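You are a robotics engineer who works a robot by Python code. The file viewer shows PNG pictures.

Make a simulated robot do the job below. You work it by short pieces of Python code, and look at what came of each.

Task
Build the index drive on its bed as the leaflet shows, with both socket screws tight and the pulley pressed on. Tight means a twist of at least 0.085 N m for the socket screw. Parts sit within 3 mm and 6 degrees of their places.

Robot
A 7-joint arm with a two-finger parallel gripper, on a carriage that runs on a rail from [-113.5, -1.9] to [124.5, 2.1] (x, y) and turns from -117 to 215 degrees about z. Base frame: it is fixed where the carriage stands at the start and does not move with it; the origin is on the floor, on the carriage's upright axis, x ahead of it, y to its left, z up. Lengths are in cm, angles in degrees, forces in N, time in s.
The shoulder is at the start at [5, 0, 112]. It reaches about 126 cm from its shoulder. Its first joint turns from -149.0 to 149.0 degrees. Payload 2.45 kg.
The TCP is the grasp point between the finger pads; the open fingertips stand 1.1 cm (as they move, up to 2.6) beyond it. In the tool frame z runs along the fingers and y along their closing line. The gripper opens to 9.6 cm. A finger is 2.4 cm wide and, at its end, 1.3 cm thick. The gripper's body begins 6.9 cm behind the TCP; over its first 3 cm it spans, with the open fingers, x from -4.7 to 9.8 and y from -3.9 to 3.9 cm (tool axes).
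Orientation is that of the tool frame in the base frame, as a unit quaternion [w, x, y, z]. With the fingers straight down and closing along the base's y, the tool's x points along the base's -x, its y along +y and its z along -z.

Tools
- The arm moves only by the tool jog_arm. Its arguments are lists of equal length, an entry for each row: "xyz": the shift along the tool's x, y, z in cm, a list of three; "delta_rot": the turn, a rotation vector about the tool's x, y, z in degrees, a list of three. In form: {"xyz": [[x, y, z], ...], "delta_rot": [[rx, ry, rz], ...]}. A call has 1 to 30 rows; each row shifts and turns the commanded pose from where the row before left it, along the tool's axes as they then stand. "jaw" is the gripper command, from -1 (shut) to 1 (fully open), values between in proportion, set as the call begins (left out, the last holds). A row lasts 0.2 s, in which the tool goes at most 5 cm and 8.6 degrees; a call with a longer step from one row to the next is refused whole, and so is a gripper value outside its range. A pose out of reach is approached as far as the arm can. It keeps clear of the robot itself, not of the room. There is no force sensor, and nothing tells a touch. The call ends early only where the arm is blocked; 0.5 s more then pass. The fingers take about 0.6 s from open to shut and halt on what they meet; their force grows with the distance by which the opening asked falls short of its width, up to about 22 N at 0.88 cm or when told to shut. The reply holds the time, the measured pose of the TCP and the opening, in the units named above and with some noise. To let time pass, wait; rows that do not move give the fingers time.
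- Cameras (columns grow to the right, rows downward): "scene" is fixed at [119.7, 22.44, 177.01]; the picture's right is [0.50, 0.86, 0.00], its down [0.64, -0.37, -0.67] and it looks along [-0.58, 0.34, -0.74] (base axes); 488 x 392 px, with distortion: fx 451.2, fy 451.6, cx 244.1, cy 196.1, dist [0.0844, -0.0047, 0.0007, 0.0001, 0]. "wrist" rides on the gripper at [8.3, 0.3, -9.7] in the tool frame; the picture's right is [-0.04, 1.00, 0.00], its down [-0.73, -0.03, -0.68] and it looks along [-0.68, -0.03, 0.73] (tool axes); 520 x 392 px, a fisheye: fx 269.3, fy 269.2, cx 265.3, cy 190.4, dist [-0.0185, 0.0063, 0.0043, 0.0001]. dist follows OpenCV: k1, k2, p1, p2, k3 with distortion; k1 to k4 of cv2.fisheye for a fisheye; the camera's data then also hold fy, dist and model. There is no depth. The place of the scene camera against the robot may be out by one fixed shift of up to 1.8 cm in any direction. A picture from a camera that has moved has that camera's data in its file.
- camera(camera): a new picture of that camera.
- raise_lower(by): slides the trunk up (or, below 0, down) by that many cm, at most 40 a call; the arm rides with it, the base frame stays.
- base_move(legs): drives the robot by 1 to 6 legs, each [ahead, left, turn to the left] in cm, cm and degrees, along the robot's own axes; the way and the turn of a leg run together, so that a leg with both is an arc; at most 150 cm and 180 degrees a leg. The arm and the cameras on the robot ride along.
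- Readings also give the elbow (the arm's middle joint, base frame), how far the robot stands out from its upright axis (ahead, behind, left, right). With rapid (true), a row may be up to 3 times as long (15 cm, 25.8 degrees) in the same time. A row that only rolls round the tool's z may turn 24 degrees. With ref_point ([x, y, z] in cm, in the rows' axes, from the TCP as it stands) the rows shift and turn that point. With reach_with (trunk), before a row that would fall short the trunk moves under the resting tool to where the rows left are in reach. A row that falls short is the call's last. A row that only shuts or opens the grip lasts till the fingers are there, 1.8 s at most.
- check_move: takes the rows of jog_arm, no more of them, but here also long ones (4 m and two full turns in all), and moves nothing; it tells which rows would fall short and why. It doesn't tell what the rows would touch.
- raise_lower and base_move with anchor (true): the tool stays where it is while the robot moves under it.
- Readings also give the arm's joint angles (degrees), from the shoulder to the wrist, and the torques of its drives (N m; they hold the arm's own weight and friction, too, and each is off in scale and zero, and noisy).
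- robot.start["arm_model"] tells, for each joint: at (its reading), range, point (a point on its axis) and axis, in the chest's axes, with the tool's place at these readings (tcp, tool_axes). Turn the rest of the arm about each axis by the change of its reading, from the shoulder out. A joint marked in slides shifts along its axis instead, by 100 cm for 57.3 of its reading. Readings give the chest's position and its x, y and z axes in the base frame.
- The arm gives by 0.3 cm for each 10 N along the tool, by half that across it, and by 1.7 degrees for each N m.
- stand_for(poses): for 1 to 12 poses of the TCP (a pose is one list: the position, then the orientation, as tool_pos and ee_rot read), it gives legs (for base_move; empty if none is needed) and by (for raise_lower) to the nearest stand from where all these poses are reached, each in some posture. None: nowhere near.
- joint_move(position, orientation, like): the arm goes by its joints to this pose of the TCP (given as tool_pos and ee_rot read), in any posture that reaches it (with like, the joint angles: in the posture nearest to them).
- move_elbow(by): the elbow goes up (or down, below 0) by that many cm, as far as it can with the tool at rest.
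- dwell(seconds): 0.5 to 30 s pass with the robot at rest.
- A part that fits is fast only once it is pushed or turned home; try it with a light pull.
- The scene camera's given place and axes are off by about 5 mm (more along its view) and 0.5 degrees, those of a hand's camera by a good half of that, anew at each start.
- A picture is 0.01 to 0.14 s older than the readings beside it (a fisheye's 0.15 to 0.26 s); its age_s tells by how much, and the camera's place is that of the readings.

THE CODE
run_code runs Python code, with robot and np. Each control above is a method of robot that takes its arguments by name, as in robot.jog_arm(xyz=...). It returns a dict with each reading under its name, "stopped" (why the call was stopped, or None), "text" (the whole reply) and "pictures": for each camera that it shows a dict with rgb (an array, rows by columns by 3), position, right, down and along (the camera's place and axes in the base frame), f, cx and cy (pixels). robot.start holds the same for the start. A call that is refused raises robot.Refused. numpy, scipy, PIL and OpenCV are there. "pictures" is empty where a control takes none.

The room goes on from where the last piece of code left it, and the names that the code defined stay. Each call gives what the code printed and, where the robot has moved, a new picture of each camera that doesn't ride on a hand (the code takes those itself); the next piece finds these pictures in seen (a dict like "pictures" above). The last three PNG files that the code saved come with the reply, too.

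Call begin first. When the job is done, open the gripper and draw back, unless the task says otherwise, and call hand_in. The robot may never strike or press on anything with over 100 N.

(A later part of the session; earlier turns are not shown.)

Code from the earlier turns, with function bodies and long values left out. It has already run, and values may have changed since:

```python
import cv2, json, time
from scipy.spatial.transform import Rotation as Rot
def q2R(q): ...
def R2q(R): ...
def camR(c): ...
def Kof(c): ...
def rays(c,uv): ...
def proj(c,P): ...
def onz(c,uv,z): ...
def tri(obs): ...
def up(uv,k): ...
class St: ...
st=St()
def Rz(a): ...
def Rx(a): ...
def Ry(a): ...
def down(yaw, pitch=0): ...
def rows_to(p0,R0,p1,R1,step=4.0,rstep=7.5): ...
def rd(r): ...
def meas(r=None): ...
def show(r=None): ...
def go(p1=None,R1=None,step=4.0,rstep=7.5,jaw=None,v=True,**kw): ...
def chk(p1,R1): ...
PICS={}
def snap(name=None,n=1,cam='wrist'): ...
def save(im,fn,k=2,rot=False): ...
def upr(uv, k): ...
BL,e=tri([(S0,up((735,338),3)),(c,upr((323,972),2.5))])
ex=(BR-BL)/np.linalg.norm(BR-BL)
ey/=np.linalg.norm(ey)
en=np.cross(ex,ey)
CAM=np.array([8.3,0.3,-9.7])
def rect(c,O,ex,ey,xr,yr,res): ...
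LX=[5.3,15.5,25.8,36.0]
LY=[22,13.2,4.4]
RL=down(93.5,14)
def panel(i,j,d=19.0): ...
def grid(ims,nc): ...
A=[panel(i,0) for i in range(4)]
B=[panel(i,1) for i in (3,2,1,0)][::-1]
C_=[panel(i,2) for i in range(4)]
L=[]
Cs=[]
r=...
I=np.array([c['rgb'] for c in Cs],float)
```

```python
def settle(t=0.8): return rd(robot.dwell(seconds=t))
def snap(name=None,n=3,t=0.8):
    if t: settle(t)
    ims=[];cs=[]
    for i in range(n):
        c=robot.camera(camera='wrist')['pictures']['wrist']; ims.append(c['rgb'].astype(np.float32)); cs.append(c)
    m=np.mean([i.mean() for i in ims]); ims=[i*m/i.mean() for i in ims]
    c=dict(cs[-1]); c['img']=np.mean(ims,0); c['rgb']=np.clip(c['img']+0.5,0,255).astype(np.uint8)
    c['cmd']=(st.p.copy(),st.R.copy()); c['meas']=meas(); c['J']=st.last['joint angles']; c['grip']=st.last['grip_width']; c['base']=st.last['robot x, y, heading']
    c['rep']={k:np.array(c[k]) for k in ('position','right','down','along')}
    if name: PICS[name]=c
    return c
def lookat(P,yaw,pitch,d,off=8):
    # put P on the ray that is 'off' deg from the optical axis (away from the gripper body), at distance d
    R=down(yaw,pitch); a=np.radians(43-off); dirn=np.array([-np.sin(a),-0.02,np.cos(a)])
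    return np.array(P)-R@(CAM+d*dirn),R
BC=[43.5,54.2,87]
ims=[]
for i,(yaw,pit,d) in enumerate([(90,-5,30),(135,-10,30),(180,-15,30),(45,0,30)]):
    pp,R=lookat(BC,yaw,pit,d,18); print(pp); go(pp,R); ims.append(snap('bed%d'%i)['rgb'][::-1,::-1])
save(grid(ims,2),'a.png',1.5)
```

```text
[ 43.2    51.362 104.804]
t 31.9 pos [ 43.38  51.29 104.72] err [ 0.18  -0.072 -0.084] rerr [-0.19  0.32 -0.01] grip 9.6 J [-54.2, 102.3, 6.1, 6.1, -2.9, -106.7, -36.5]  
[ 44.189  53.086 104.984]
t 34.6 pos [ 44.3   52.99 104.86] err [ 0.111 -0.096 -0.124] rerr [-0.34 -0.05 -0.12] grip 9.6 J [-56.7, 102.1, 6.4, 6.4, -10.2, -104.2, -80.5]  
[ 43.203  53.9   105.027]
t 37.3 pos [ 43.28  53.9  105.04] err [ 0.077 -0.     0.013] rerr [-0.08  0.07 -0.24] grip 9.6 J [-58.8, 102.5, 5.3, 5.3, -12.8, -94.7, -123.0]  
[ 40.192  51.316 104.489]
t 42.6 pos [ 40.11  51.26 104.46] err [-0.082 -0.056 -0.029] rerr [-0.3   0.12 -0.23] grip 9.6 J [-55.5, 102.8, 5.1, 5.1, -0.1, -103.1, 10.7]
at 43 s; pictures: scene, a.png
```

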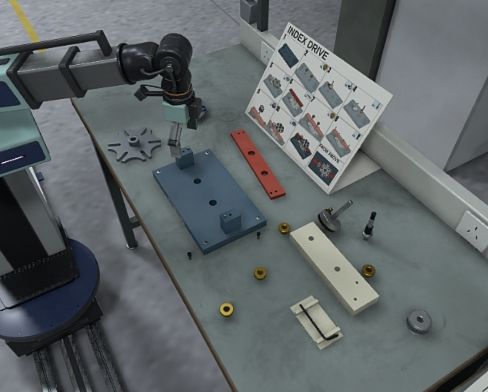

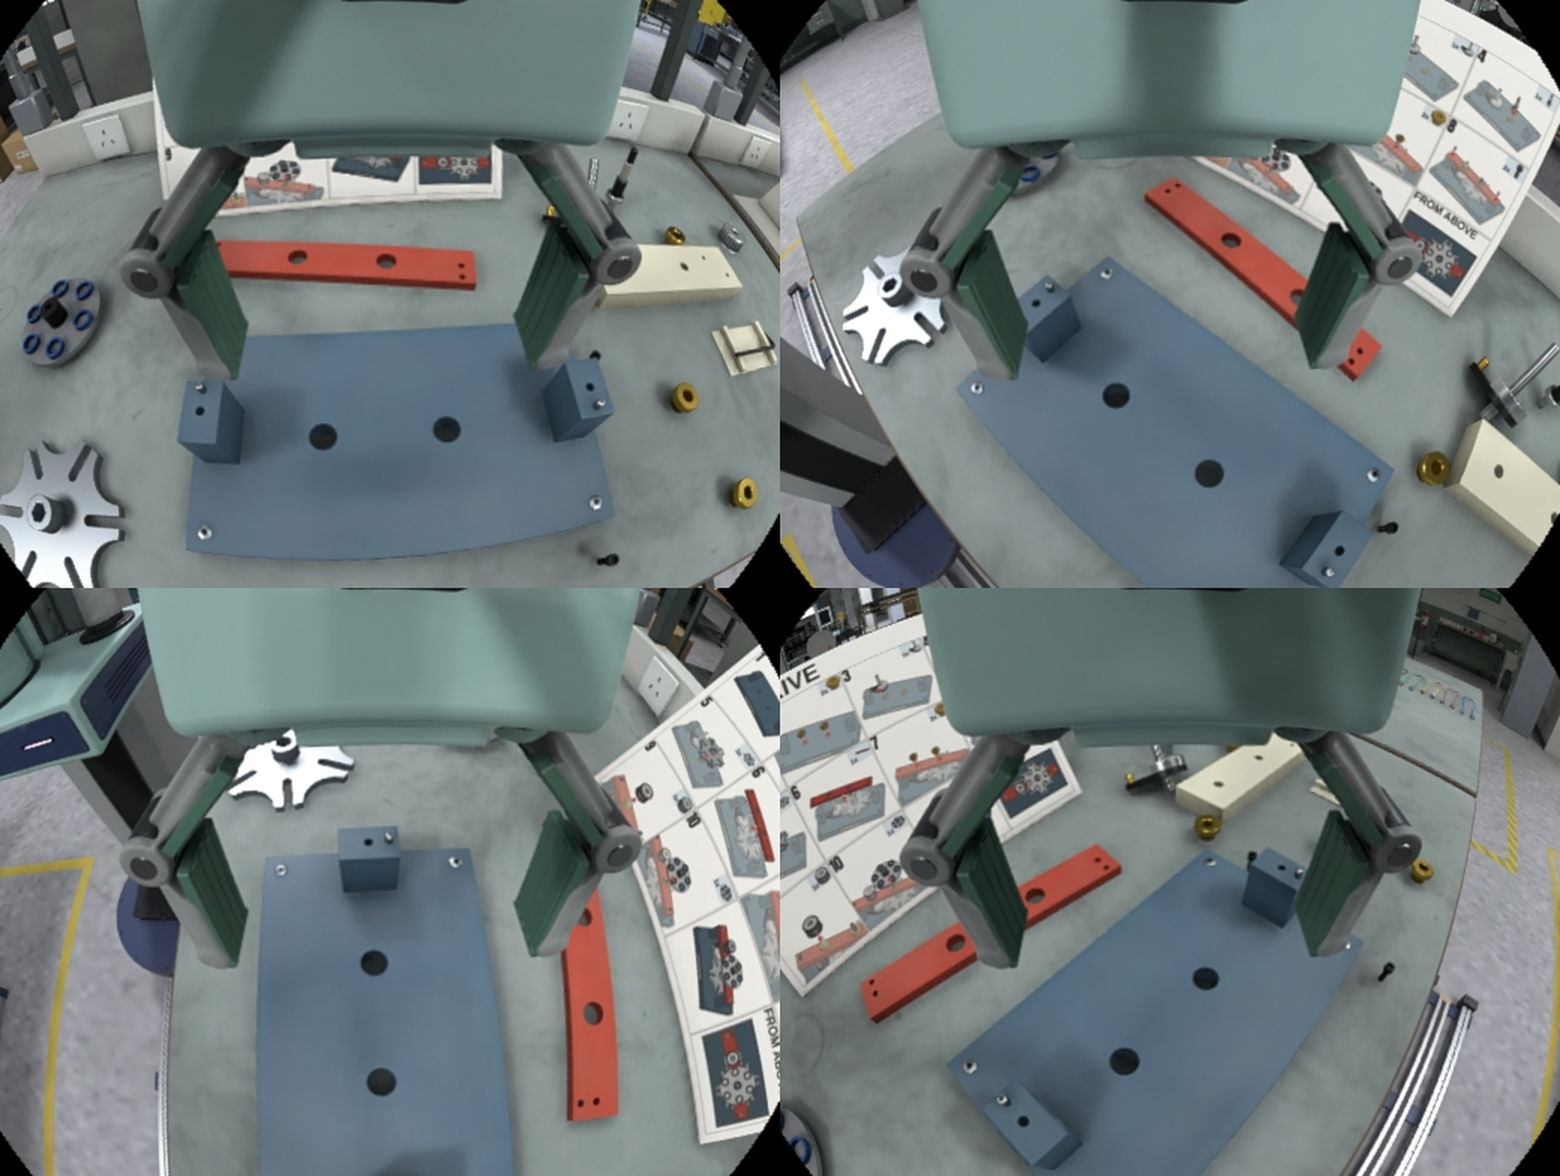

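```python
ims=[]
for i,(P,yaw,pit,d,off) in enumerate([(BC,0,0,30,15),(BC,-45,-15,30,12),([43.5,60,87],-90,-35,32,15),(BC,-90,0,26,10),([47,54,87],0,0,22,5),([43,54,87],90,0,22,5)]):
    pp,R=lookat(P,yaw,pit,d,off); print(pp); go(pp,R); ims.append(snap('bed%d'%(i+4))['rgb'][::-1,::-1])
save(grid(ims,2),'a.png',1.4)
```

```text
[ 37.716  54.5   103.788]
t 45.2 pos [ 37.73  54.58 103.65] err [ 0.014  0.08  -0.138] rerr [-0.46  0.23 -0.23] grip 9.6 J [-59.0, 101.9, 5.5, 5.5, -0.1, -102.3, 59.3]  
[ 41.759  56.366 104.32 ]
t 48.0 pos [ 41.85  56.33 104.25] err [ 0.091 -0.036 -0.07 ] rerr [-0.43  0.24 -0.26] grip 9.6 J [-52.1, 101.2, 6.2, 6.2, 15.1, -99.4, 100.1]  
[ 43.84   54.865 106.055]
t 50.6 pos [ 43.79  54.73 106.02] err [-0.05  -0.135 -0.035] rerr [-0.18  0.21  0.15] grip 9.6 J [-47.4, 101.6, 3.7, 3.7, 23.7, -75.8, 136.8]  
[43.72  60.061 99.105]
t 53.0 pos [43.75 59.85 99.01] err [ 0.03  -0.211 -0.095] rerr [-0.49 -0.   -0.  ] grip 9.6 J [-57.1, 97.0, 7.4, 7.4, -0.1, -97.3, 147.3]  
[41.755 54.14  94.636]
t 56.7 pos [41.73 54.01 94.74] err [-0.025 -0.13   0.104] rerr [-0.23  0.11 -0.11] grip 9.6 J [-55.8, 93.8, 5.6, 5.6, 0.0, -94.0, 55.9]  
[42.86  48.755 94.636]
t 60.4 pos [42.75 48.72 94.6 ] err [-0.11  -0.035 -0.036] rerr [0.   0.16 0.  ] grip 9.6 J [-52.1, 94.0, 4.5, 4.5, 0.1, -94.0, -37.8]
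at 61 s; pictures: scene, a.png
```

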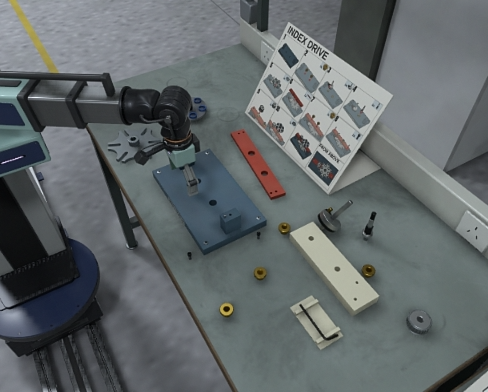

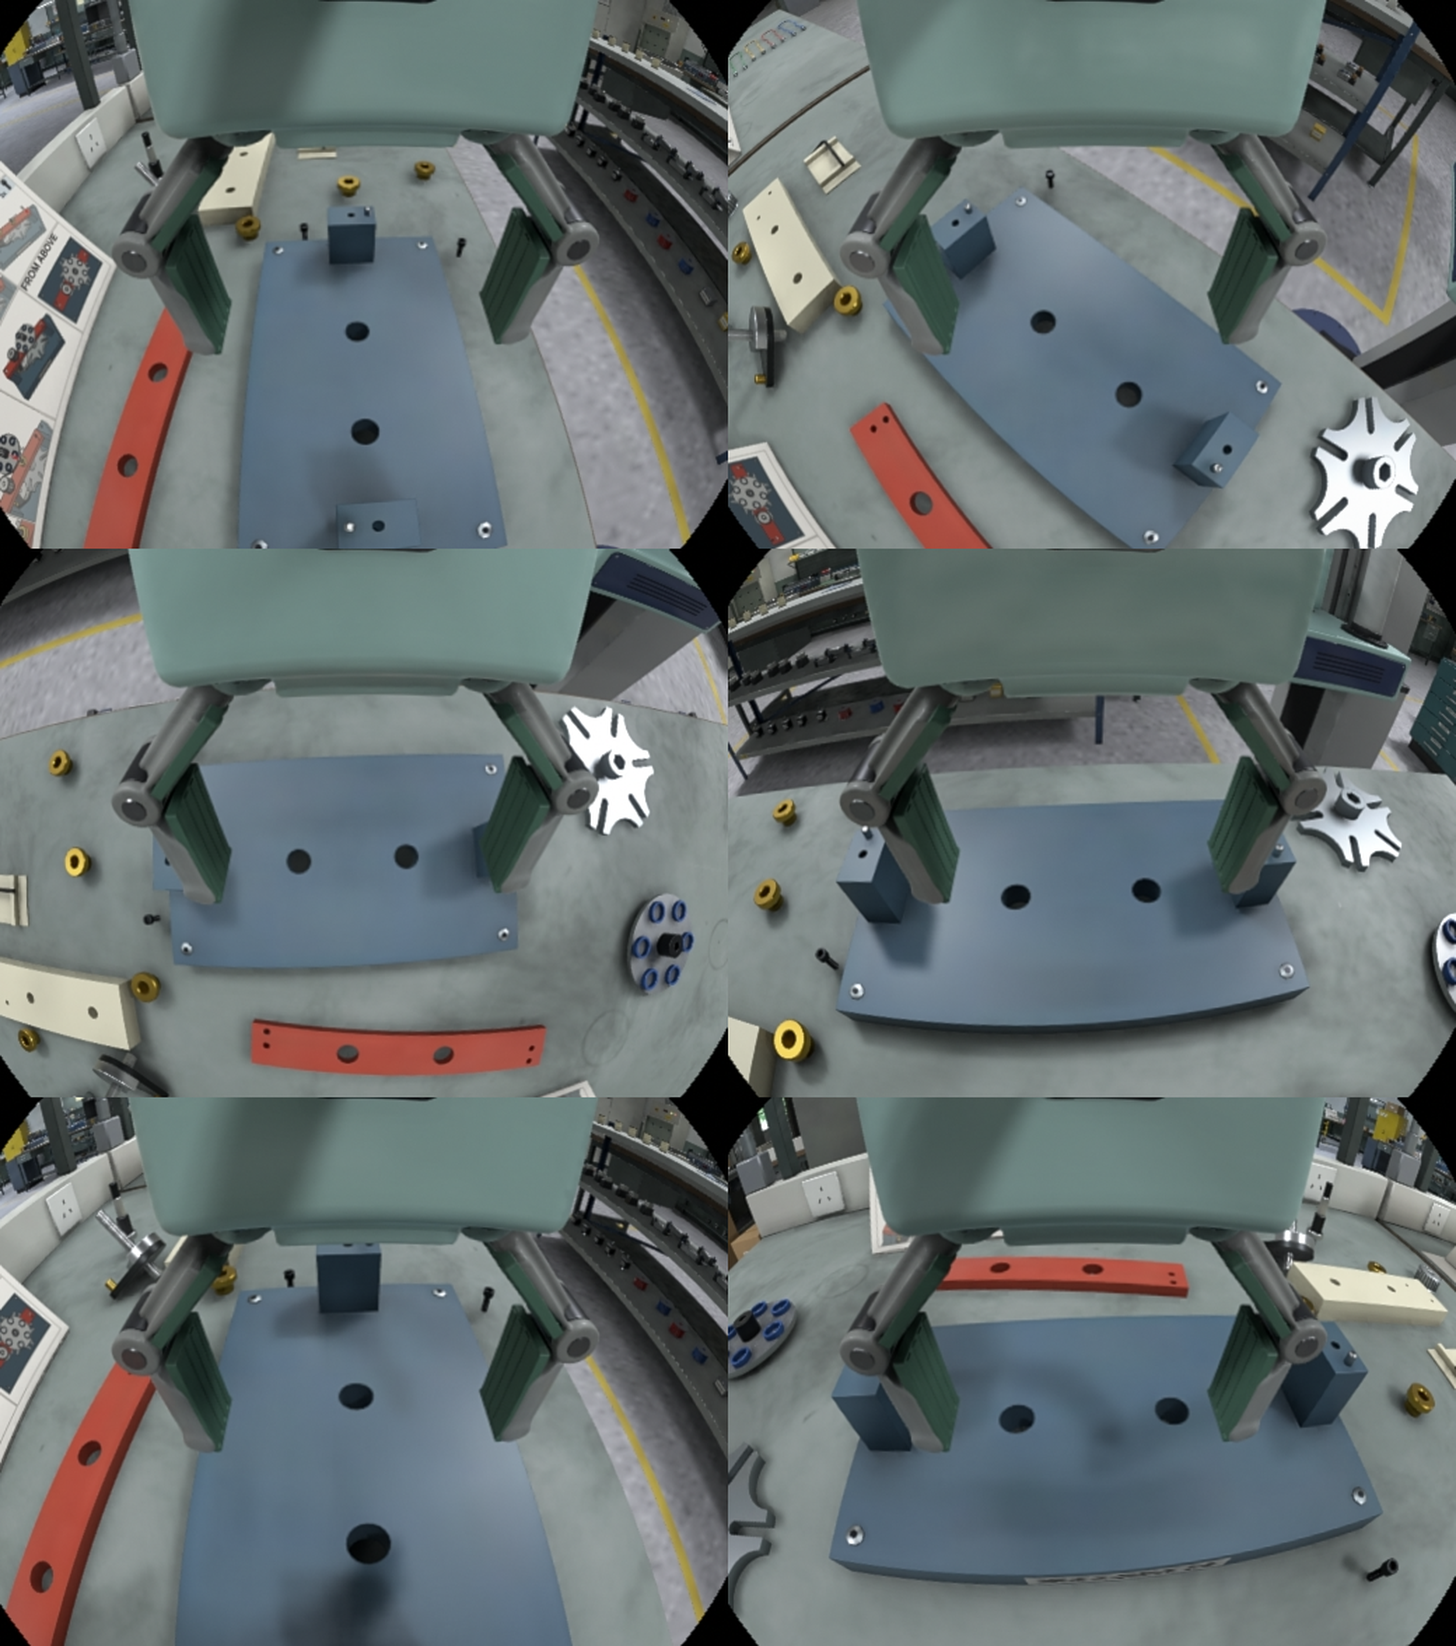

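```python
go([43,52,106])
from scipy.optimize import least_squares
from scipy.ndimage import map_coordinates, gaussian_filter
def g2(x,y,k,col,row): return upr((x-col*520*k,y-row*392*k),k)
F={}
F['A']=tri([(PICS['bed0'],g2(323,436,1.5,0,0)),(PICS['bed1'],g2(1116,395,1.5,1,0)),(PICS['bed2'],g2(374,962,1.5,0,1)),(PICS['bed3'],g2(1124,1061,1.5,1,1)),(PICS['bed6'],g2(406,856,1.4,0,1))])
F['B']=tri([(PICS['bed0'],g2(446,429,1.5,0,0)),(PICS['bed1'],g2(1209,473,1.5,1,0)),(PICS['bed2'],g2(381,1082,1.5,0,1)),(PICS['bed3'],g2(1206,978,1.5,1,1)),(PICS['bed6'],g2(299,861,1.4,0,1))])
F['PA']=tri([(PICS['bed0'],g2(200,411,1.5,0,0)),(PICS['bed1'],g2(1035,303,1.5,1,0)),(PICS['bed2'],g2(368,842,1.5,0,1)),(PICS['bed3'],g2(1023,1121,1.5,1,1)),(PICS['bed5'],g2(1227,450,1.4,1,0))])
F['PB']=tri([(PICS['bed0'],g2(590,387,1.5,0,0)),(PICS['bed1'],g2(1339,551,1.5,1,0)),(PICS['bed3'],g2(1282,867,1.5,1,1)),(PICS['bed7'],g2(863,854,1.4,1,1))])
F['RA']=tri([(PICS['bed0'],g2(297,257,1.5,0,0)),(PICS['bed1'],g2(1231,240,1.5,1,0)),(PICS['bed3'],g2(956,943,1.5,1,1)),(PICS['bed6'],g2(443,1054,1.4,0,1))])
F['RB']=tri([(PICS['bed0'],g2(386,261,1.5,0,0)),(PICS['bed2'],g2(593,1013,1.5,0,1)),(PICS['bed3'],g2(1035,895,1.5,1,1)),(PICS['bed6'],g2(347,1053,1.4,0,1))])
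F['c1']=tri([(PICS['bed0'],g2(188,549,1.5,0,0)),(PICS['bed1'],g2(957,388,1.5,1,0)),(PICS['bed2'],g2(265,857,1.5,0,1)),(PICS['bed6'],g2(502,755,1.4,0,1))])
F['c3']=tri([(PICS['bed1'],g2(1393,470,1.5,1,0)),(PICS['bed3'],g2(1207,848,1.5,1,1)),(PICS['bed6'],g2(174,964,1.4,0,1))])
F['c4']=tri([(PICS['bed1'],g2(1109,256,1.5,1,0)),(PICS['bed2'],g2(468,849,1.5,0,1)),(PICS['bed3'],g2(947,1063,1.5,1,1)),(PICS['bed6'],g2(516,947,1.4,0,1))])
F['c2']=tri([(PICS['bed0'],g2(612,517,1.5,0,0)),(PICS['bed4'],g2(433,236,1.4,0,0)),(PICS['bed5'],g2(1020,188,1.4,1,0))])
F['r1']=tri([(PICS['bed1'],g2(1145,197,1.5,1,0)),(PICS['bed3'],g2(876,1017,1.5,1,1)),(PICS['bed6'],g2(545,1026,1.4,0,1))])
F['r3']=tri([(PICS['bed0'],g2(475,251,1.5,0,0)),(PICS['bed3'],g2(1099,845,1.5,1,1)),(PICS['bed6'],g2(252,1061,1.4,0,1))])
for k in F: print(k,F[k])
# gripper mask for the open hand
I=np.array([PICS[k]['img'] for k in PICS if k.startswith('bed') or k.startswith('pan')])
save(np.clip(I.std(0)*4,0,255).astype(np.uint8),'a.png',2)
```

```text
t 62.3 pos [ 42.98  52.04 105.95] err [-0.02  0.04 -0.05] rerr [-0.08 -0.08 -0.32] grip 9.6 J [-53.8, 103.7, 5.8, 5.8, 0.0, -103.7, -36.0]  
A (array([38.996, 53.707, 86.137]), [0.14, 1.36, 0.72, 0.83, 1.33])
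B (array([48.348, 53.87 , 86.142]), [0.1, 1.36, 0.97, 0.8, 1.25])
PA (array([31.179, 53.483, 91.366]), [0.09, 1.23, 1.58, 1.61, 2.33])
PB (array([57.918, 53.841, 91.763]), [0.87, 0.3, 0.61, 0.64])
RA (array([35.37 , 73.387, 85.016]), [0.34, 1.08, 0.54, 0.89])
RB (array([44.719, 72.481, 84.928]), [0.29, 1.02, 0.4, 0.9])
c1 (array([28.608, 44.105, 85.724]), [1.03, 0.27, 1.03, 1.32])
c3 (array([60.597, 63.424, 86.084]), [2.5, 0.8, 1.73])
c4 (array([28.592, 62.802, 86.099]), [0.81, 1.16, 0.7, 1.14])
c2 (array([60.714, 44.753, 86.269]), [0.47, 1.11, 1.18])
r1 (array([24.439, 72.047, 85.124]), [1.65, 1.39, 2.29])
r3 (array([54.299, 73.772, 84.689]), [0.89, 1.22, 1.79])
at 62 s; pictures: scene, a.png
```

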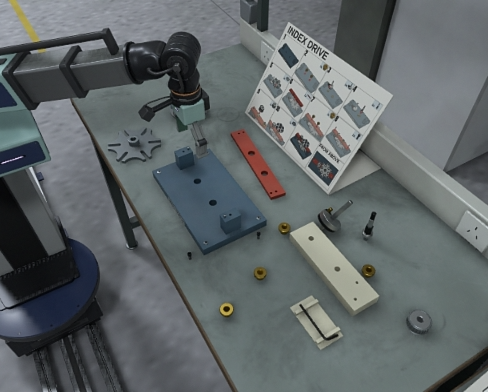

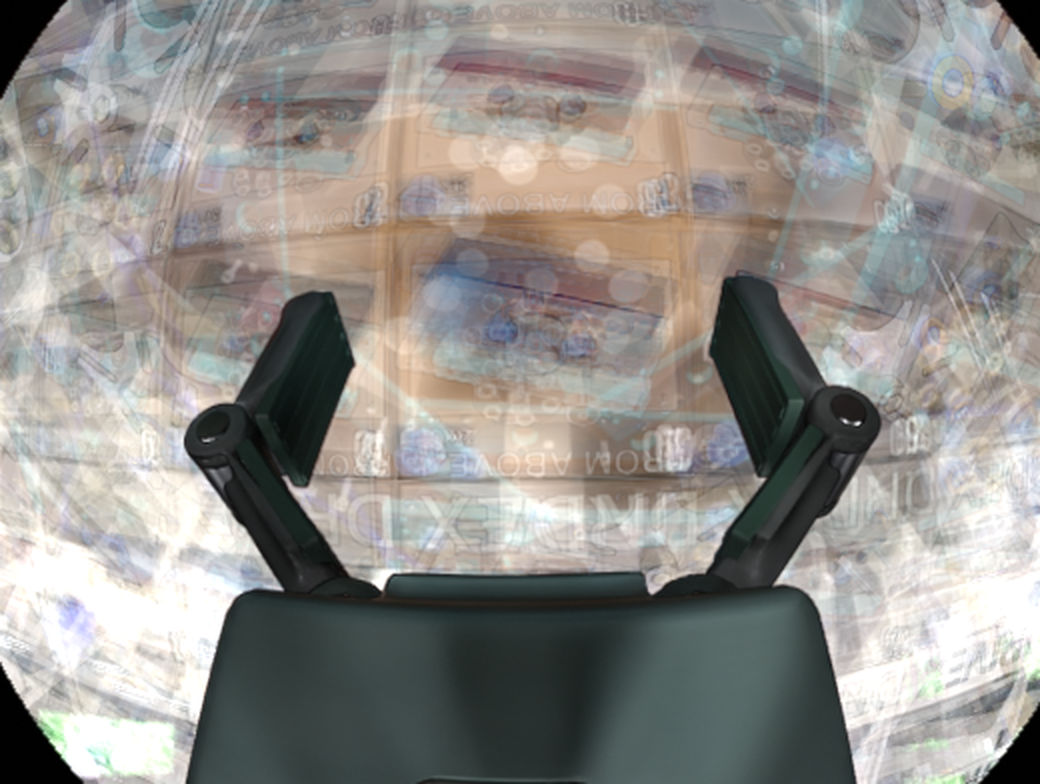

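```python
ks=[k for k in PICS if 'meas' in PICS[k]]
RCT=Rot.from_matrix([PICS[k]['meas'][1].T@camR(PICS[k]['rep']) for k in ks]).mean().as_matrix()
pc=np.array([(PICS[k]['rep']['position']-PICS[k]['meas'][0])@PICS[k]['meas'][1] for k in ks]); PCT=pc.mean(0); print(PCT,pc.std(0)); print(RCT)
MOPEN=np.zeros((392,520),np.uint8)
for poly in [[(305,282),(340,285),(362,362),(312,492),(296,492),(345,570),(385,585),(385,566),(650,564),(655,585),(710,565),(755,485),(700,352),(718,270),(765,272),(830,378),(880,392),(888,440),(840,520),(790,582),(820,590),(870,784),(175,784),(225,585),(272,580),(176,445),(195,400),(232,392),(280,300)]]:
    cv2.fillPoly(MOPEN,[(np.array(poly)/2).astype(np.int32)],1)
yy,xx=np.mgrid[:392,:520]; VIG=(np.hypot(xx-265,yy-190)>283)|(xx<4)|(yy<4)|(xx>515)|(yy>387)
MOPEN[VIG]=1
def rv(v): return Rot.from_rotvec(np.array(v,float),degrees=True).as_matrix()
HE=np.zeros(6)   # hand-eye correction: shift (tool axes, cm), turn (tool axes, deg)
def toolrep(c):
    R=camR(c['rep'])@RCT.T; return c['rep']['position']-R@PCT,R
def mkcam(c,p,R,he=None):
    he=HE if he is None else he
    Rc=R@rv(he[3:6])@RCT
    d={k:c[k] for k in ('f','fy','cx','cy','dist','model')}
    d.update(position=p+R@(PCT+he[:3]),right=Rc[:,0],down=Rc[:,1],along=Rc[:,2]); d['Rc']=Rc
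    for k in ('rgb','img'): d[k]=c[k]
    return d
_camR=camR
def camR(c): return c['Rc'] if 'Rc' in c else _camR(c)
def cam(c,dv=None,he=None):
    if isinstance(c,str): c=PICS[c]
    if 'trep' not in c: c['trep']=toolrep(c)
    p,R=c['trep']
    if dv is None: dv=c.get('dv',np.zeros(6))
    return mkcam(c,p+dv[:3],rv(dv[3:])@R,he)
def circ(C,r,n=32,a0=0,a1=360,R=None):
    a=np.radians(np.linspace(a0,a1,n,endpoint=(a1-a0)%360!=0)); P=np.c_[np.cos(a),np.sin(a),0*a]; T=np.c_[-np.sin(a),np.cos(a),0*a]
    if R is not None: P=P@R.T;T=T@R.T
    return np.array(C)+r*P,T
def seg(A,B,n=20,m=0.08):
    A=np.array(A,float);B=np.array(B,float); t=np.linspace(m,1-m,n)[:,None]; return A+(B-A)*t,np.tile((B-A)/np.linalg.norm(B-A),(n,1))
def edges(c,P,T,w=3.0,mask=None,thr=4,fn=None,sig=0.6):
    # strongest colour edge along the normal; fn maps rgb->scalar (then the edge must rise to the outside/right of T)
    uv=proj(c,P); t=proj(c,P+0.01*T)-uv; t/=np.linalg.norm(t,axis=1)[:,None]+1e-12; n=np.c_[-t[:,1],t[:,0]]
    s=np.arange(-w-1.5,w+1.51,0.25); im=c['img']; pr=0
    for o in (-0.7,0,0.7):
        Q=uv[:,None,:]+s[None,:,None]*n[:,None,:]+o*t[:,None,:]
        pr=pr+cv2.remap(im,Q[...,0].astype(np.float32),Q[...,1].astype(np.float32),cv2.INTER_CUBIC,borderMode=cv2.BORDER_REPLICATE)/3
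    from scipy.ndimage import gaussian_filter1d as g1
    if fn is None: g=np.linalg.norm(g1(pr,sig*4,axis=1,order=1),axis=2)*4/1.73
    else: g=g1(fn(pr),sig*4,axis=1,order=1)*4
    g=g[:,5:-5]; s=s[5:-5]; i=np.argmax(g,1); ok=(i>0)&(i<len(s)-1); i=np.clip(i,1,len(s)-2); k=np.arange(len(i))
    a,b,d=g[k,i-1],g[k,i],g[k,i+1]; off=s[i]+0.25*np.clip(0.5*(a-d)/np.minimum(a-2*b+d,-1e-9),-1,1)
    q=uv+off[:,None]*n; ok&=b>thr
    ui=np.round(uv).astype(int); ins=(ui[:,0]>=0)&(ui[:,0]<im.shape[1])&(ui[:,1]>=0)&(ui[:,1]<im.shape[0]); ok&=ins
    ui=np.clip(ui,0,[im.shape[1]-1,im.shape[0]-1])
    if mask is not None: ok&=mask[ui[:,1],ui[:,0]]==0
    return q,n,ok
def bedmodel(m):
    R=Rz(m['yaw']); O=np.array([m['x'],m['y'],m['z']]); T=lambda *v:O+R@np.array(v,float)
    cv={}
    cv['A']=circ(T(m['a'],0,0),m['r']); cv['B']=circ(T(m['b'],0,0),m['r'])
    cv['PA']=circ(T(-m['p'],0,m['h']),m['rp'],16); cv['PB']=circ(T(m['p'],0,m['h']),m['rp'],16)
    L,W=m['L'],m['W']
    cv['e1']=seg(T(-L,-W,0),T(L,-W,0),30); cv['e3']=seg(T(L,W,0),T(-L,W,0),30)
    cv['e2']=seg(T(L,-W,0),T(L,-4,0),6); cv['e2b']=seg(T(L,4,0),T(L,W,0),6); cv['e4']=seg(T(-L,W,0),T(-L,4,0),6); cv['e4b']=seg(T(-L,-4,0),T(-L,-W,0),6)
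    if 'rx' in m:
        R2=Rz(m['ryaw']); O2=np.array([m['rx'],m['ry'],m['rz']]); T2=lambda *v:O2+R2@np.array(v,float)
        cv['RA']=circ(T2(m['ra'],0,0),m['rr']); cv['RB']=circ(T2(m['rb'],0,0),m['rr'])
    return cv
M=dict(x=44.55,y=53.75,z=86.1,yaw=1.0,a=-5.55,b=3.8,r=0.92,p=13.4,h=5.4,rp=0.3,L=16.0,W=9.35,rx=39.45,ry=73.0,rz=84.95,ryaw=-5.5,ra=-4.1,rb=5.3,rr=0.92)
def bundle(model,M,free,names,ws=(4,3,2,1.5),sp=0.08,sr=0.15,he=False,dv=True,mask=MOPEN,fns={},v=True,thr=4,sigpx=0.4,only=None):
    global HE
    M=dict(M); nf=len(free); cs=[PICS[k] if isinstance(k,str) else k for k in names]
    x=np.r_[[M[k] for k in free],HE if he else [],np.concatenate([c.get('dv',np.zeros(6)) for c in cs]) if dv else []]
    o=nf+(6 if he else 0)
    def unp(x):
        m=dict(M); m.update(zip(free,x[:nf])); h=x[nf:nf+6] if he else HE
        return m,[cam(c,x[o+6*i:o+6*i+6] if dv else None,h) for i,c in enumerate(cs)]
    import inspect; percam=len(inspect.signature(model).parameters)>1
    for w in ws:
        m,cams=unp(x); ob=[]
        for i,c in enumerate(cams):
            cvs=model(m,c) if percam else model(m); Q=[];N=[];OK=[]
            for k,(P,T) in cvs.items():
                mk=cs[i].get('mask',mask)
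                q,n,ok=edges(c,P,T,w,mk,thr,fns.get(k,fns.get('*')))
                if k in cs[i].get('skip',()) or (only and k not in only): ok[:]=False
                Q.append(q);N.append(n);OK.append(ok)
            OK=np.concatenate(OK); ob.append((np.vstack(Q)[OK],np.vstack(N)[OK],OK))
        def res(x,raw=False):
            m,cams=unp(x); out=[]; P0=None if percam else np.vstack([a for a,b in model(m).values()])
            for c,(q,n,ok) in zip(cams,ob):
                P=np.vstack([a for a,b in model(m,c).values()]) if percam else P0
                out.append(((proj(c,P[ok])-q)*n).sum(1))
            if raw: return out
            e=np.concatenate(out)/sigpx; e=np.sign(e)*np.sqrt(np.log1p(e*e))
            pri=[]
            if he: pri.append(x[nf:nf+6]/np.array([.3,.3,.3,.4,.4,.4]))
            if dv: pri.append((x[o:].reshape(-1,6)/np.array([sp]*3+[sr]*3)).ravel())
            return np.concatenate([e]+pri)
        s=least_squares(res,x,max_nfev=25,x_scale='jac'); x=s.x
    m,cams=unp(x)
    if he: HE=x[nf:nf+6].copy()
    if dv:
        for i,c in enumerate(cs): c['dv']=x[o+6*i:o+6*i+6].copy()
    if v:
        sd=np.sqrt(np.diag(np.linalg.pinv(s.jac.T@s.jac)))
        print(' '.join('%s=%.3f(%.3f)'%(k,m[k],sd[i]) for i,k in enumerate(free)))
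        if he: print('HE',HE,sd[nf:nf+6])
        for k,c,e in zip(names,cs,res(x,True)): print('  ',k if isinstance(k,str) else '',len(e),'med|e| %.2f'%np.median(np.abs(e)),c.get('dv') if dv else '')
    return m
def overlay(c,cvs,k=2,box=None,rot=True,col=(255,0,0),pad=15):
    if isinstance(c,str) or 'rep' in c: c=cam(c)
    U=[proj(c,P) for P,T in cvs.values()]
    if box=='auto':
        A=np.vstack(U); cx,cy=(A.min(0)+A.max(0))/2; h=(A.max(0)-A.min(0)).max()/2+pad; box=(cx,cy,h)
    if box is None: im=cv2.resize(c['rgb'],None,fx=k,fy=k,interpolation=cv2.INTER_CUBIC); f=lambda u:(u+0.5)*k-0.5
    else:
        cx,cy,h=box; S=k if k>20 else int(2*h*k); kk=S/(2*h)
        g=(np.arange(S)+0.5)/kk-h; im=cv2.remap(c['rgb'],*[a.astype(np.float32) for a in np.meshgrid(cx+g,cy+g)],cv2.INTER_CUBIC); f=lambda u:(u-[cx-h,cy-h])*kk-0.5
    im=np.ascontiguousarray(im)
    for u in U:
        for a in f(u):
            if np.abs(a).max()<5000: cv2.circle(im,(int(a[0]*16),int(a[1]*16)),20,col,-1,cv2.LINE_AA,4)
    return im[::-1,::-1] if rot else im
t0=time.time()
BN=['bed%d'%i for i in range(10)]+['ov0']
M=bundle(bedmodel,M,list(M),BN,he=True); print(time.time()-t0)
save(grid([overlay(k,bedmodel(M),1.5) for k in ('bed0','bed1','bed6','bed8')],2),'a.png',1)
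```

```text
[ 8.302  0.319 -9.777] [0.104 0.101 0.081]
[[-0.04  -0.733 -0.679]
 [ 0.999 -0.029 -0.027]
 [ 0.    -0.679  0.734]]
Traceback (most recent call last):
  File "code13", line 75, in bundle
    m,cams=unp(x); ob=[]
           ~~~^^^
  File "code13", line 72, in unp
    return m,[cam(c,x[o+6*i:o+6*i+6] if dv else None,h) for i,c in enumerate(cs)]
              ~~~^^^^^^^^^^^^^^^^^^^^^^^^^^^^^^^^^^^^^^
  File "code13", line 25, in cam
    if 'trep' not in c: c['trep']=toolrep(c)
                                  ~~~~~~~^^^
  File "code13", line 13, in toolrep
    R=camR(c['rep'])@RCT.T; return c['rep']['position']-R@PCT,R
           ~^^^^^^^
KeyError: 'rep'
at 62 s; pictures: none, as the robot has not moved
```

```python
BN=['bed%d'%i for i in range(10)]
t0=time.time()
M=bundle(bedmodel,M,list(M),BN,he=True); print(time.time()-t0)
save(grid([overlay(k,bedmodel(M),1.5) for k in ('bed0','bed1','bed6','bed8')],2),'a.png',1)
def toolfit(c):
    if isinstance(c,str): c=PICS[c]
    p,R=c['trep']; dv=c.get('dv',np.zeros(6)); return p+dv[:3],rv(dv[3:])@R
def rdiff(A,B): return Rot.from_matrix(A@B.T).as_rotvec(degrees=True)
for k in BN:
    c=PICS[k]; p,R=toolfit(c)
    print(k,'cmd',p-c['cmd'][0],rdiff(R,c['cmd'][1]).round(2),'meas',p-c['meas'][0],rdiff(R,c['meas'][1]).round(2))
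```

```text
x=44.559(0.030) y=53.743(0.029) z=87.398(0.155) yaw=1.230(0.240) a=-5.466(0.032) b=3.487(0.021) r=1.009(0.006) p=12.934(0.075) h=4.982(0.031) rp=0.295(0.004) L=15.414(0.090) W=8.932(0.052) rx=414.797(102.662) ry=31.413(11.269) rz=86.167(0.160) ryaw=-6.201(0.253) ra=-381.453(103.265) rb=-372.486(103.265) rr=0.988(0.006)
HE [-0.414  0.131 -0.031  0.276  0.045 -0.027] [0.077 0.051 0.157 0.061 0.054 0.237]
   bed0 228 med|e| 0.11 [-0.055  0.026 -0.093 -0.042  0.036 -0.013]
   bed1 203 med|e| 0.12 [ 0.049  0.013  0.091  0.064 -0.025 -0.055]
   bed2 185 med|e| 0.12 [-0.03  -0.059  0.123  0.07  -0.051  0.016]
   bed3 209 med|e| 0.09 [-0.064 -0.059  0.034  0.052 -0.043 -0.022]
   bed4 223 med|e| 0.12 [ 0.057 -0.054 -0.054 -0.006 -0.102  0.014]
   bed5 187 med|e| 0.09 [ 0.033  0.05   0.032  0.03  -0.048  0.065]
   bed6 194 med|e| 0.08 [-0.08   0.031 -0.134  0.035  0.001 -0.007]
   bed7 148 med|e| 0.09 [ 0.066  0.049  0.073  0.086  0.061 -0.015]
   bed8 174 med|e| 0.12 [ 0.027 -0.058 -0.035  0.018 -0.103 -0.004]
   bed9 211 med|e| 0.09 [-0.003  0.061 -0.037 -0.126  0.046  0.033]
28.914126873016357
bed0 cmd [ 0.017 -0.049 -0.07 ] [-0.27  0.3  -0.1 ] meas [-0.143  0.003  0.014] [-0.08 -0.03 -0.08]
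bed1 cmd [-0.024 -0.068 -0.106] [-0.29  0.06 -0.15] meas [-0.134  0.028  0.018] [ 0.05  0.11 -0.03]
bed2 cmd [-0.081 -0.055 -0.04 ] [-0.02  0.01 -0.22] meas [-0.149 -0.055 -0.044] [ 0.07 -0.17  0.02]
bed3 cmd [-0.074 -0.093 -0.07 ] [-0.26  0.02 -0.2 ] meas [ 0.008 -0.037 -0.03 ] [ 0.04 -0.1   0.02]
bed4 cmd [-0.067 -0.012 -0.097] [-0.43  0.18 -0.17] meas [-0.101 -0.072  0.051] [-0.08 -0.05 -0.06]
bed5 cmd [-0.063 -0.086 -0.082] [-0.36  0.27 -0.18] meas [-0.144 -0.06  -0.002] [0.07 0.03 0.08]
bed6 cmd [-0.018 -0.143 -0.075] [-0.08  0.23  0.13] meas [ 0.032 -0.008 -0.03 ] [-0.05  0.03 -0.02]
bed7 cmd [-0.054 -0.212 -0.027] [-0.27  0.15 -0.19] meas [-0.074 -0.031  0.078] [ 0.06 -0.01 -0.11]
bed8 cmd [-0.137 -0.078 -0.031] [-0.14  0.07 -0.17] meas [-0.102  0.042 -0.135] [ 0.09 -0.05  0.06]
bed9 cmd [-0.104 -0.038 -0.006] [-0.09  0.1  -0.18] meas [ 0.016 -0.013  0.031] [-0.01  0.02  0.15]
at 62 s; pictures: a.png
```

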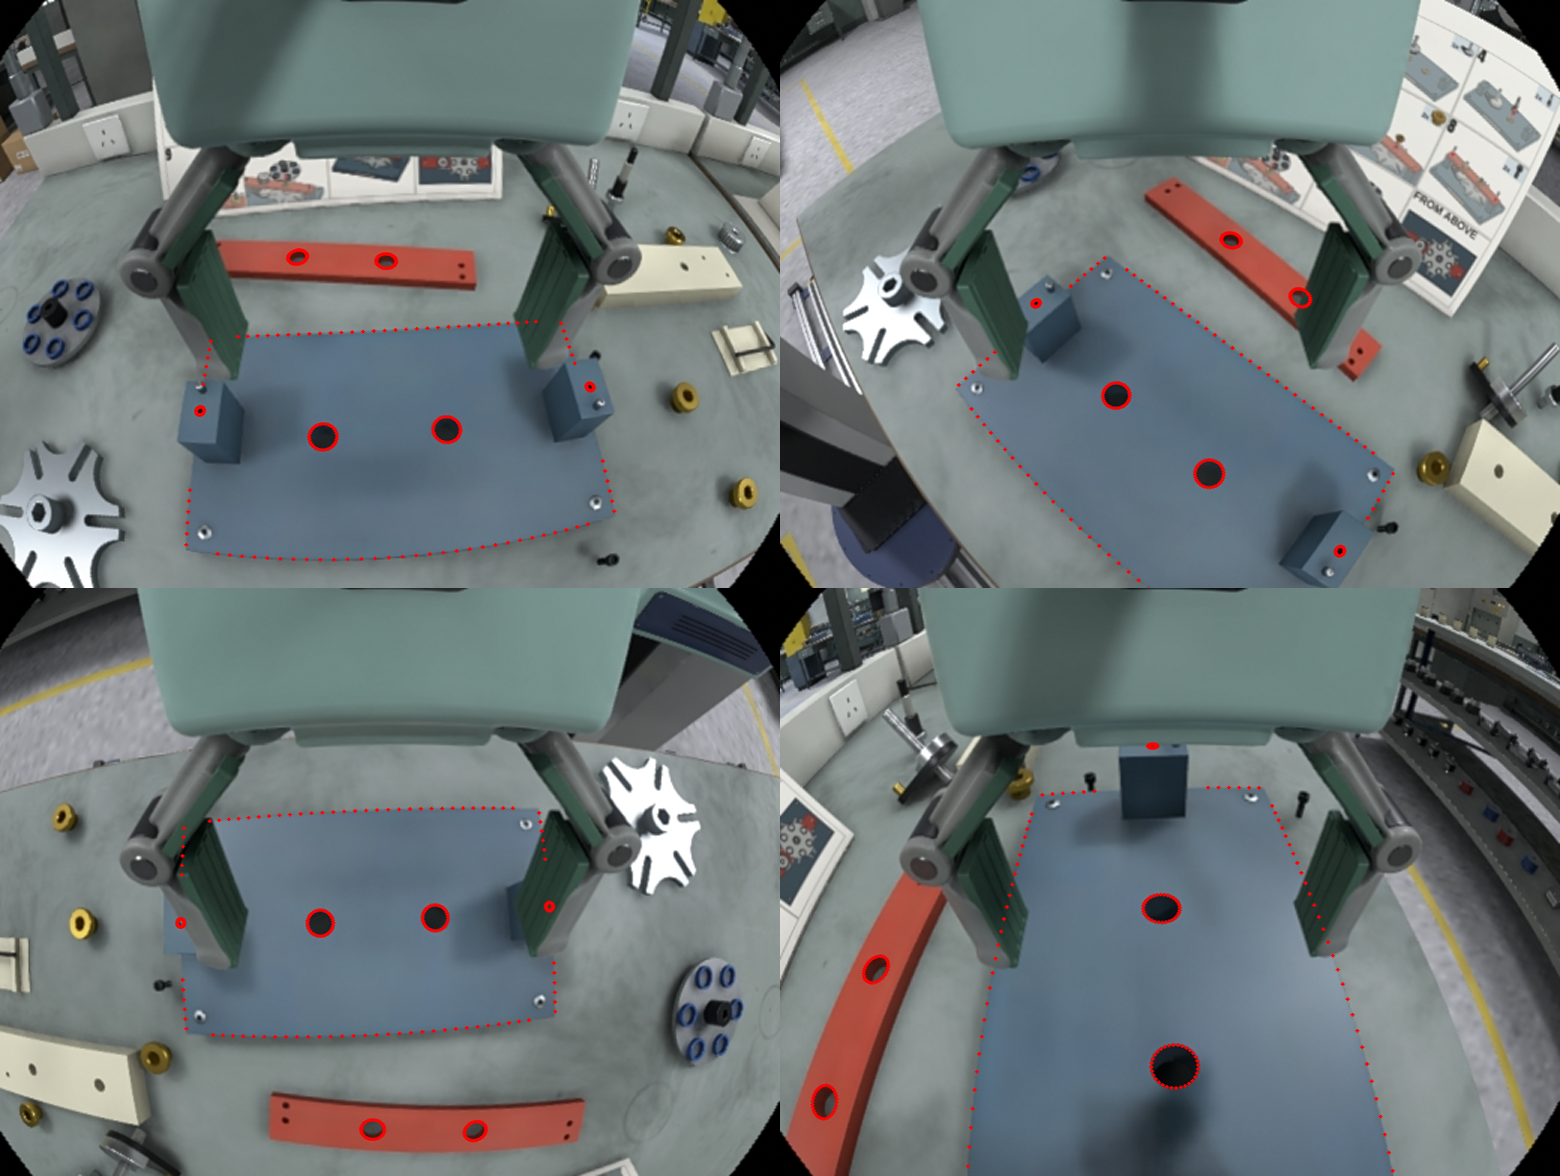

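```python
M.update(a=-5.5,b=3.5,p=13.0,h=5.0,L=15.5,W=9.0)
R2=Rz(M['ryaw']); O2=np.array([M['rx'],M['ry'],0])+R2@[M['ra']+5.5,0,0]; M.update(rx=O2[0],ry=O2[1],ra=-5.5,rb=3.5)
fr=['x','y','z','yaw','r','rp','rx','ry','rz','ryaw','rr']
for k in BN: PICS[k]['dv']=np.zeros(6)
M['z']=87.3
M=bundle(bedmodel,M,fr,BN,he=True,ws=(3,2,1.5),sp=0.07,sr=0.07)
for k in BN:
    c=PICS[k]; p,R=toolfit(c)
    print(k,c['cmd'][0],'cmd',p-c['cmd'][0],rdiff(R,c['cmd'][1]).round(2),'meas',p-c['meas'][0],rdiff(R,c['meas'][1]).round(2))
for k in PICS:
    if k.startswith('pan') or k=='leaf0':
        c=PICS[k]; R=camR(c)@RCT.T; p=c['position']-R@PCT; print(k,c['cmd'][0],p-c['cmd'][0],rdiff(R,c['cmd'][1]).round(2))
```

```text
x=44.564(0.024) y=53.732(0.025) z=87.319(0.124) yaw=1.111(0.179) r=1.015(0.002) rp=0.297(0.003) rx=41.037(0.059) ry=72.105(0.028) rz=86.121(0.126) ryaw=-6.340(0.195) rr=0.992(0.003)
HE [-0.331  0.159 -0.082  0.273  0.005  0.085] [0.031 0.042 0.124 0.038 0.032 0.178]
   bed0 228 med|e| 0.09 [-0.061  0.022 -0.096 -0.003  0.024 -0.007]
   bed1 203 med|e| 0.09 [ 0.04   0.021  0.098  0.056 -0.015 -0.041]
   bed2 185 med|e| 0.11 [-0.047 -0.055  0.133  0.033 -0.031  0.041]
   bed3 208 med|e| 0.09 [-0.051 -0.065  0.044  0.06   0.007 -0.017]
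   bed4 223 med|e| 0.13 [ 0.068 -0.053 -0.029 -0.017 -0.009 -0.008]
   bed5 188 med|e| 0.11 [ 0.048  0.056  0.042  0.004 -0.01   0.051]
   bed6 194 med|e| 0.09 [-0.075  0.031 -0.106 -0.004 -0.013 -0.005]
   bed7 148 med|e| 0.11 [ 0.051  0.077  0.053  0.009  0.025 -0.006]
   bed8 174 med|e| 0.12 [ 0.044 -0.069 -0.055  0.005 -0.02  -0.032]
   bed9 211 med|e| 0.11 [-0.018  0.035 -0.082 -0.065  0.03   0.027]
bed0 [ 43.2    51.362 104.804] cmd [ 0.011 -0.054 -0.074] [-0.23  0.29 -0.09] meas [-0.149 -0.002  0.011] [-0.04 -0.04 -0.08]
bed1 [ 44.189  53.086 104.984] cmd [-0.033 -0.06  -0.099] [-0.29  0.07 -0.14] meas [-0.143  0.037  0.025] [ 0.04  0.12 -0.02]
bed2 [ 43.203  53.9   105.027] cmd [-0.098 -0.051 -0.031] [-0.05  0.03 -0.2 ] meas [-0.166 -0.051 -0.034] [ 0.03 -0.15  0.05]
bed3 [ 40.192  51.316 104.489] cmd [-0.061 -0.098 -0.06 ] [-0.25  0.07 -0.2 ] meas [ 0.021 -0.042 -0.021] [ 0.05 -0.05  0.03]
bed4 [ 37.716  54.5   103.788] cmd [-0.056 -0.01  -0.072] [-0.44  0.27 -0.2 ] meas [-0.09  -0.07   0.076] [-0.09  0.05 -0.08]
bed5 [ 41.759  56.366 104.32 ] cmd [-0.047 -0.08  -0.072] [-0.39  0.31 -0.19] meas [-0.129 -0.055  0.008] [0.04 0.06 0.06]
bed6 [ 43.84   54.865 106.055] cmd [-0.012 -0.143 -0.047] [-0.12  0.22  0.13] meas [ 0.038 -0.008 -0.002] [-0.09  0.01 -0.02]
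bed7 [43.72  60.061 99.105] cmd [-0.069 -0.185 -0.048] [-0.34  0.12 -0.18] meas [-0.089 -0.004  0.058] [-0.02 -0.04 -0.1 ]
bed8 [41.755 54.14  94.636] cmd [-0.12  -0.089 -0.052] [-0.15  0.15 -0.2 ] meas [-0.085  0.031 -0.156] [0.08 0.04 0.03]
bed9 [42.86  48.755 94.636] cmd [-0.119 -0.064 -0.05 ] [-0.03  0.09 -0.18] meas [ 0.001 -0.039 -0.014] [0.05 0.01 0.14]
leaf0 [ 38.  70. 119.] [-0.061 -0.099 -0.123] [ 0.06  0.02 -0.2 ]
pan00 [ 23.149  88.353 108.125] [-0.183  0.105 -0.077] [-0.18 -0.11 -0.16]
pan10 [ 33.33   88.964 108.066] [-0.128  0.032 -0.188] [-0.19  0.1  -0.01]
pan20 [ 43.611  89.581 108.006] [-0.057  0.153 -0.041] [-0.2  -0.06 -0.02]
pan30 [ 53.793  90.192 107.947] [-0.034 -0.065 -0.142] [-0.26 -0.04 -0.12]
pan31 [ 54.037  85.404 100.567] [-0.055  0.052 -0.064] [-0.27 -0.1  -0.09]
pan21 [ 43.856  84.793 100.627] [-0.112  0.051 -0.155] [-0.28 -0.   -0.01]
pan11 [ 33.574  84.176 100.686] [ 0.138  0.046 -0.047] [-0.29 -0.11  0.02]
pan01 [ 23.393  83.565 100.746] [-0.07   0.198 -0.177] [-0.29 -0.04 -0.09]
pan02 [23.637 78.777 93.366] [-0.166  0.119  0.111] [-0.19 -0.   -0.16]
pan12 [33.819 79.388 93.307] [-0.03   0.008 -0.049] [-0.19 -0.04 -0.06]
pan22 [44.1   80.005 93.247] [-0.08  -0.106 -0.239] [-0.24  0.03 -0.07]
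pan32 [54.282 80.616 93.188] [-0.204 -0.134 -0.105] [-0.22 -0.04 -0.11]
at 62 s; pictures: none, as the robot has not moved
```

```python
st.R=rv([-0.22,0.08,-0.14])@st.R; st.p=st.p+[-0.06,-0.08,-0.06]
go([25,56,108],down(90))
settle(); b0=np.array(st.last['robot x, y, heading']); p0,R0=meas()
r=rd(robot.base_move(legs=[[30,0.5,0]])); print(r['text'])
settle(); print(st.last['tool_pos'],st.last['ee_rot'],st.last['robot x, y, heading'],b0,p0)
```

```text
t 63.8 pos [ 25.12  56.09 108.1 ] err [0.12 0.09 0.1 ] rerr [-0.24 -0.08 -0.16] grip 9.6 J [-70.2, 106.5, 4.6, 4.6, -0.2, -106.5, -19.6]  
time: 67.0
tool_pos: [55.38, 56.59, 108.15]
ee_rot: [-0.002, -0.707, 0.708, 0.001]
grip_width: 9.6
joint angles: [-70.2, 106.5, 4.6, 4.6, 0.1, -106.6, -19.6]
joint torques: [-0.78, 19.89, 10.73, 7.54, 0.05, -0.18, -0.2]
elbow: [51.91, 47.82, 126.99]
trunk travel left (down, up): [-62.5, 8.5]
robot x, y, heading: [30.24, 0.32, -0.0]
stands out: [115.3, 165.0, 60.8, 21.9]
chest position: [30.34, 0.46, 112.06]
chest axes: [[1.0, 0.0014, 0.0001], [-0.0014, 1.0, 0.0002], [-0.0001, -0.0002, 1.0]]
[55.45, 56.57, 107.9] [-0.002, -0.707, 0.708, 0.001] [30.29, 0.32, -0.0] [0.14 0.15 0.  ] [ 25.08  56.11 108.11]
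at 68 s; pictures: scene
```

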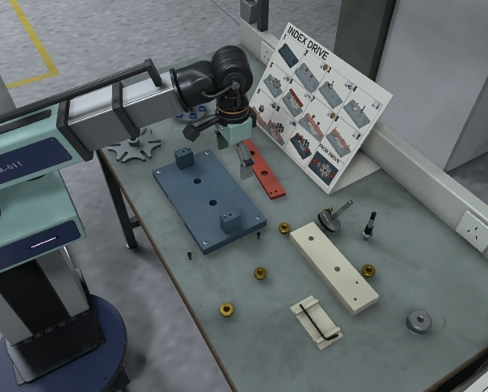

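```python
st.p=np.array([55.35,56.52,108.0])
def locate(c,ws=(5,3,1.5),model=None,m=None,v=False,sp=0.3,sr=0.07,**kw):
    if isinstance(c,str): c=PICS[c]
    bundle(model or bedmodel,m or M,[],[c],ws=ws,sp=sp,sr=sr,v=v,**kw)
    p,R=toolfit(c); print('vs cmd',p-c['cmd'][0],rdiff(R,c['cmd'][1]).round(2),'dv',c['dv']); return p,R
for i,(pp,yaw) in enumerate([((48,54,104),90),((42,52,100),90),((46,54,101),45),((44,56,102),135)]):
    go(pp,down(yaw),v=False); c=snap('reg%d'%i); locate(c)
```

```text
vs cmd [ 0.11  -0.025 -0.024] [-0.01  0.12 -0.11] dv [ 0.011 -0.014  0.002  0.117 -0.014 -0.02 ]
vs cmd [ 0.068  0.033 -0.048] [-0.05  0.12 -0.12] dv [ 0.03   0.003  0.056  0.065 -0.018  0.041]
vs cmd [ 0.06   0.109 -0.074] [ 0.08  0.31 -0.09] dv [-0.132  0.051 -0.006  0.01  -0.045 -0.01 ]
vs cmd [ 0.077  0.025 -0.071] [-0.32  0.03 -0.16] dv [-0.082  0.023 -0.084  0.05   0.038 -0.047]
at 78 s; pictures: scene
```

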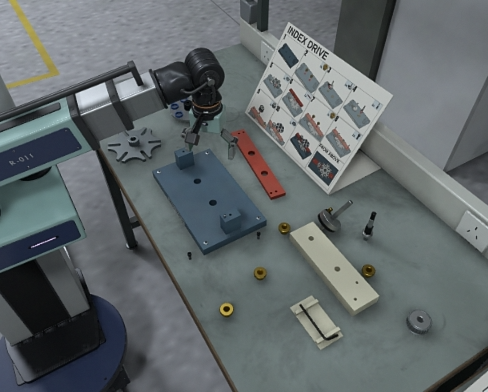

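```python
st.R=rv([-0.05,0.12,-0.12])@st.R; st.p=st.p+[0.08,0.03,-0.05]
def crop(c,P,h,S=600):
    if isinstance(c,str) or 'rep' in c: c=cam(c)
    u=proj(c,np.array(P,float)); return overlay(c,{},S,(u[0],u[1],h))
go([55,60,104],down(90),v=False)
ims=[]
for i,(pp,yaw,pit) in enumerate([((68,72,100),90,0),((66,76,100),30,0),((69,77,100),150,0),((74,80,100),90,-15)]):
    go(pp,down(yaw,pit)); c=snap('cr%d'%i); ims.append(crop(c,(70,79,88),110,760))
save(grid(ims,2),'a.png',1)
```

```text
t 80.9 pos [68.02 71.94 99.98] err [ 0.02 -0.06 -0.02] rerr [-0.24 -0.08  0.32] grip 9.6 J [-65.4, 97.0, 9.6, 9.6, -0.1, -97.3, -24.7]  
t 83.9 pos [ 66.17  76.18 100.15] err [0.17 0.18 0.15] rerr [-0.03  0.11  0.13] grip 9.6 J [-67.8, 96.8, 10.4, 10.4, 0.0, -96.9, 37.9]  
t 88.4 pos [ 69.09  77.17 100.12] err [0.09 0.17 0.12] rerr [ 0.14  0.08 -0.02] grip 9.6 J [-66.2, 96.6, 10.9, 10.9, 0.1, -96.5, -83.8]  
t 91.5 pos [ 74.14  80.11 100.07] err [0.14 0.11 0.07] rerr [ 0.05 -0.18 -0.14] grip 9.6 J [-65.5, 95.5, 13.7, 13.7, -6.5, -109.1, -25.7]
at 92 s; pictures: scene, a.png
```

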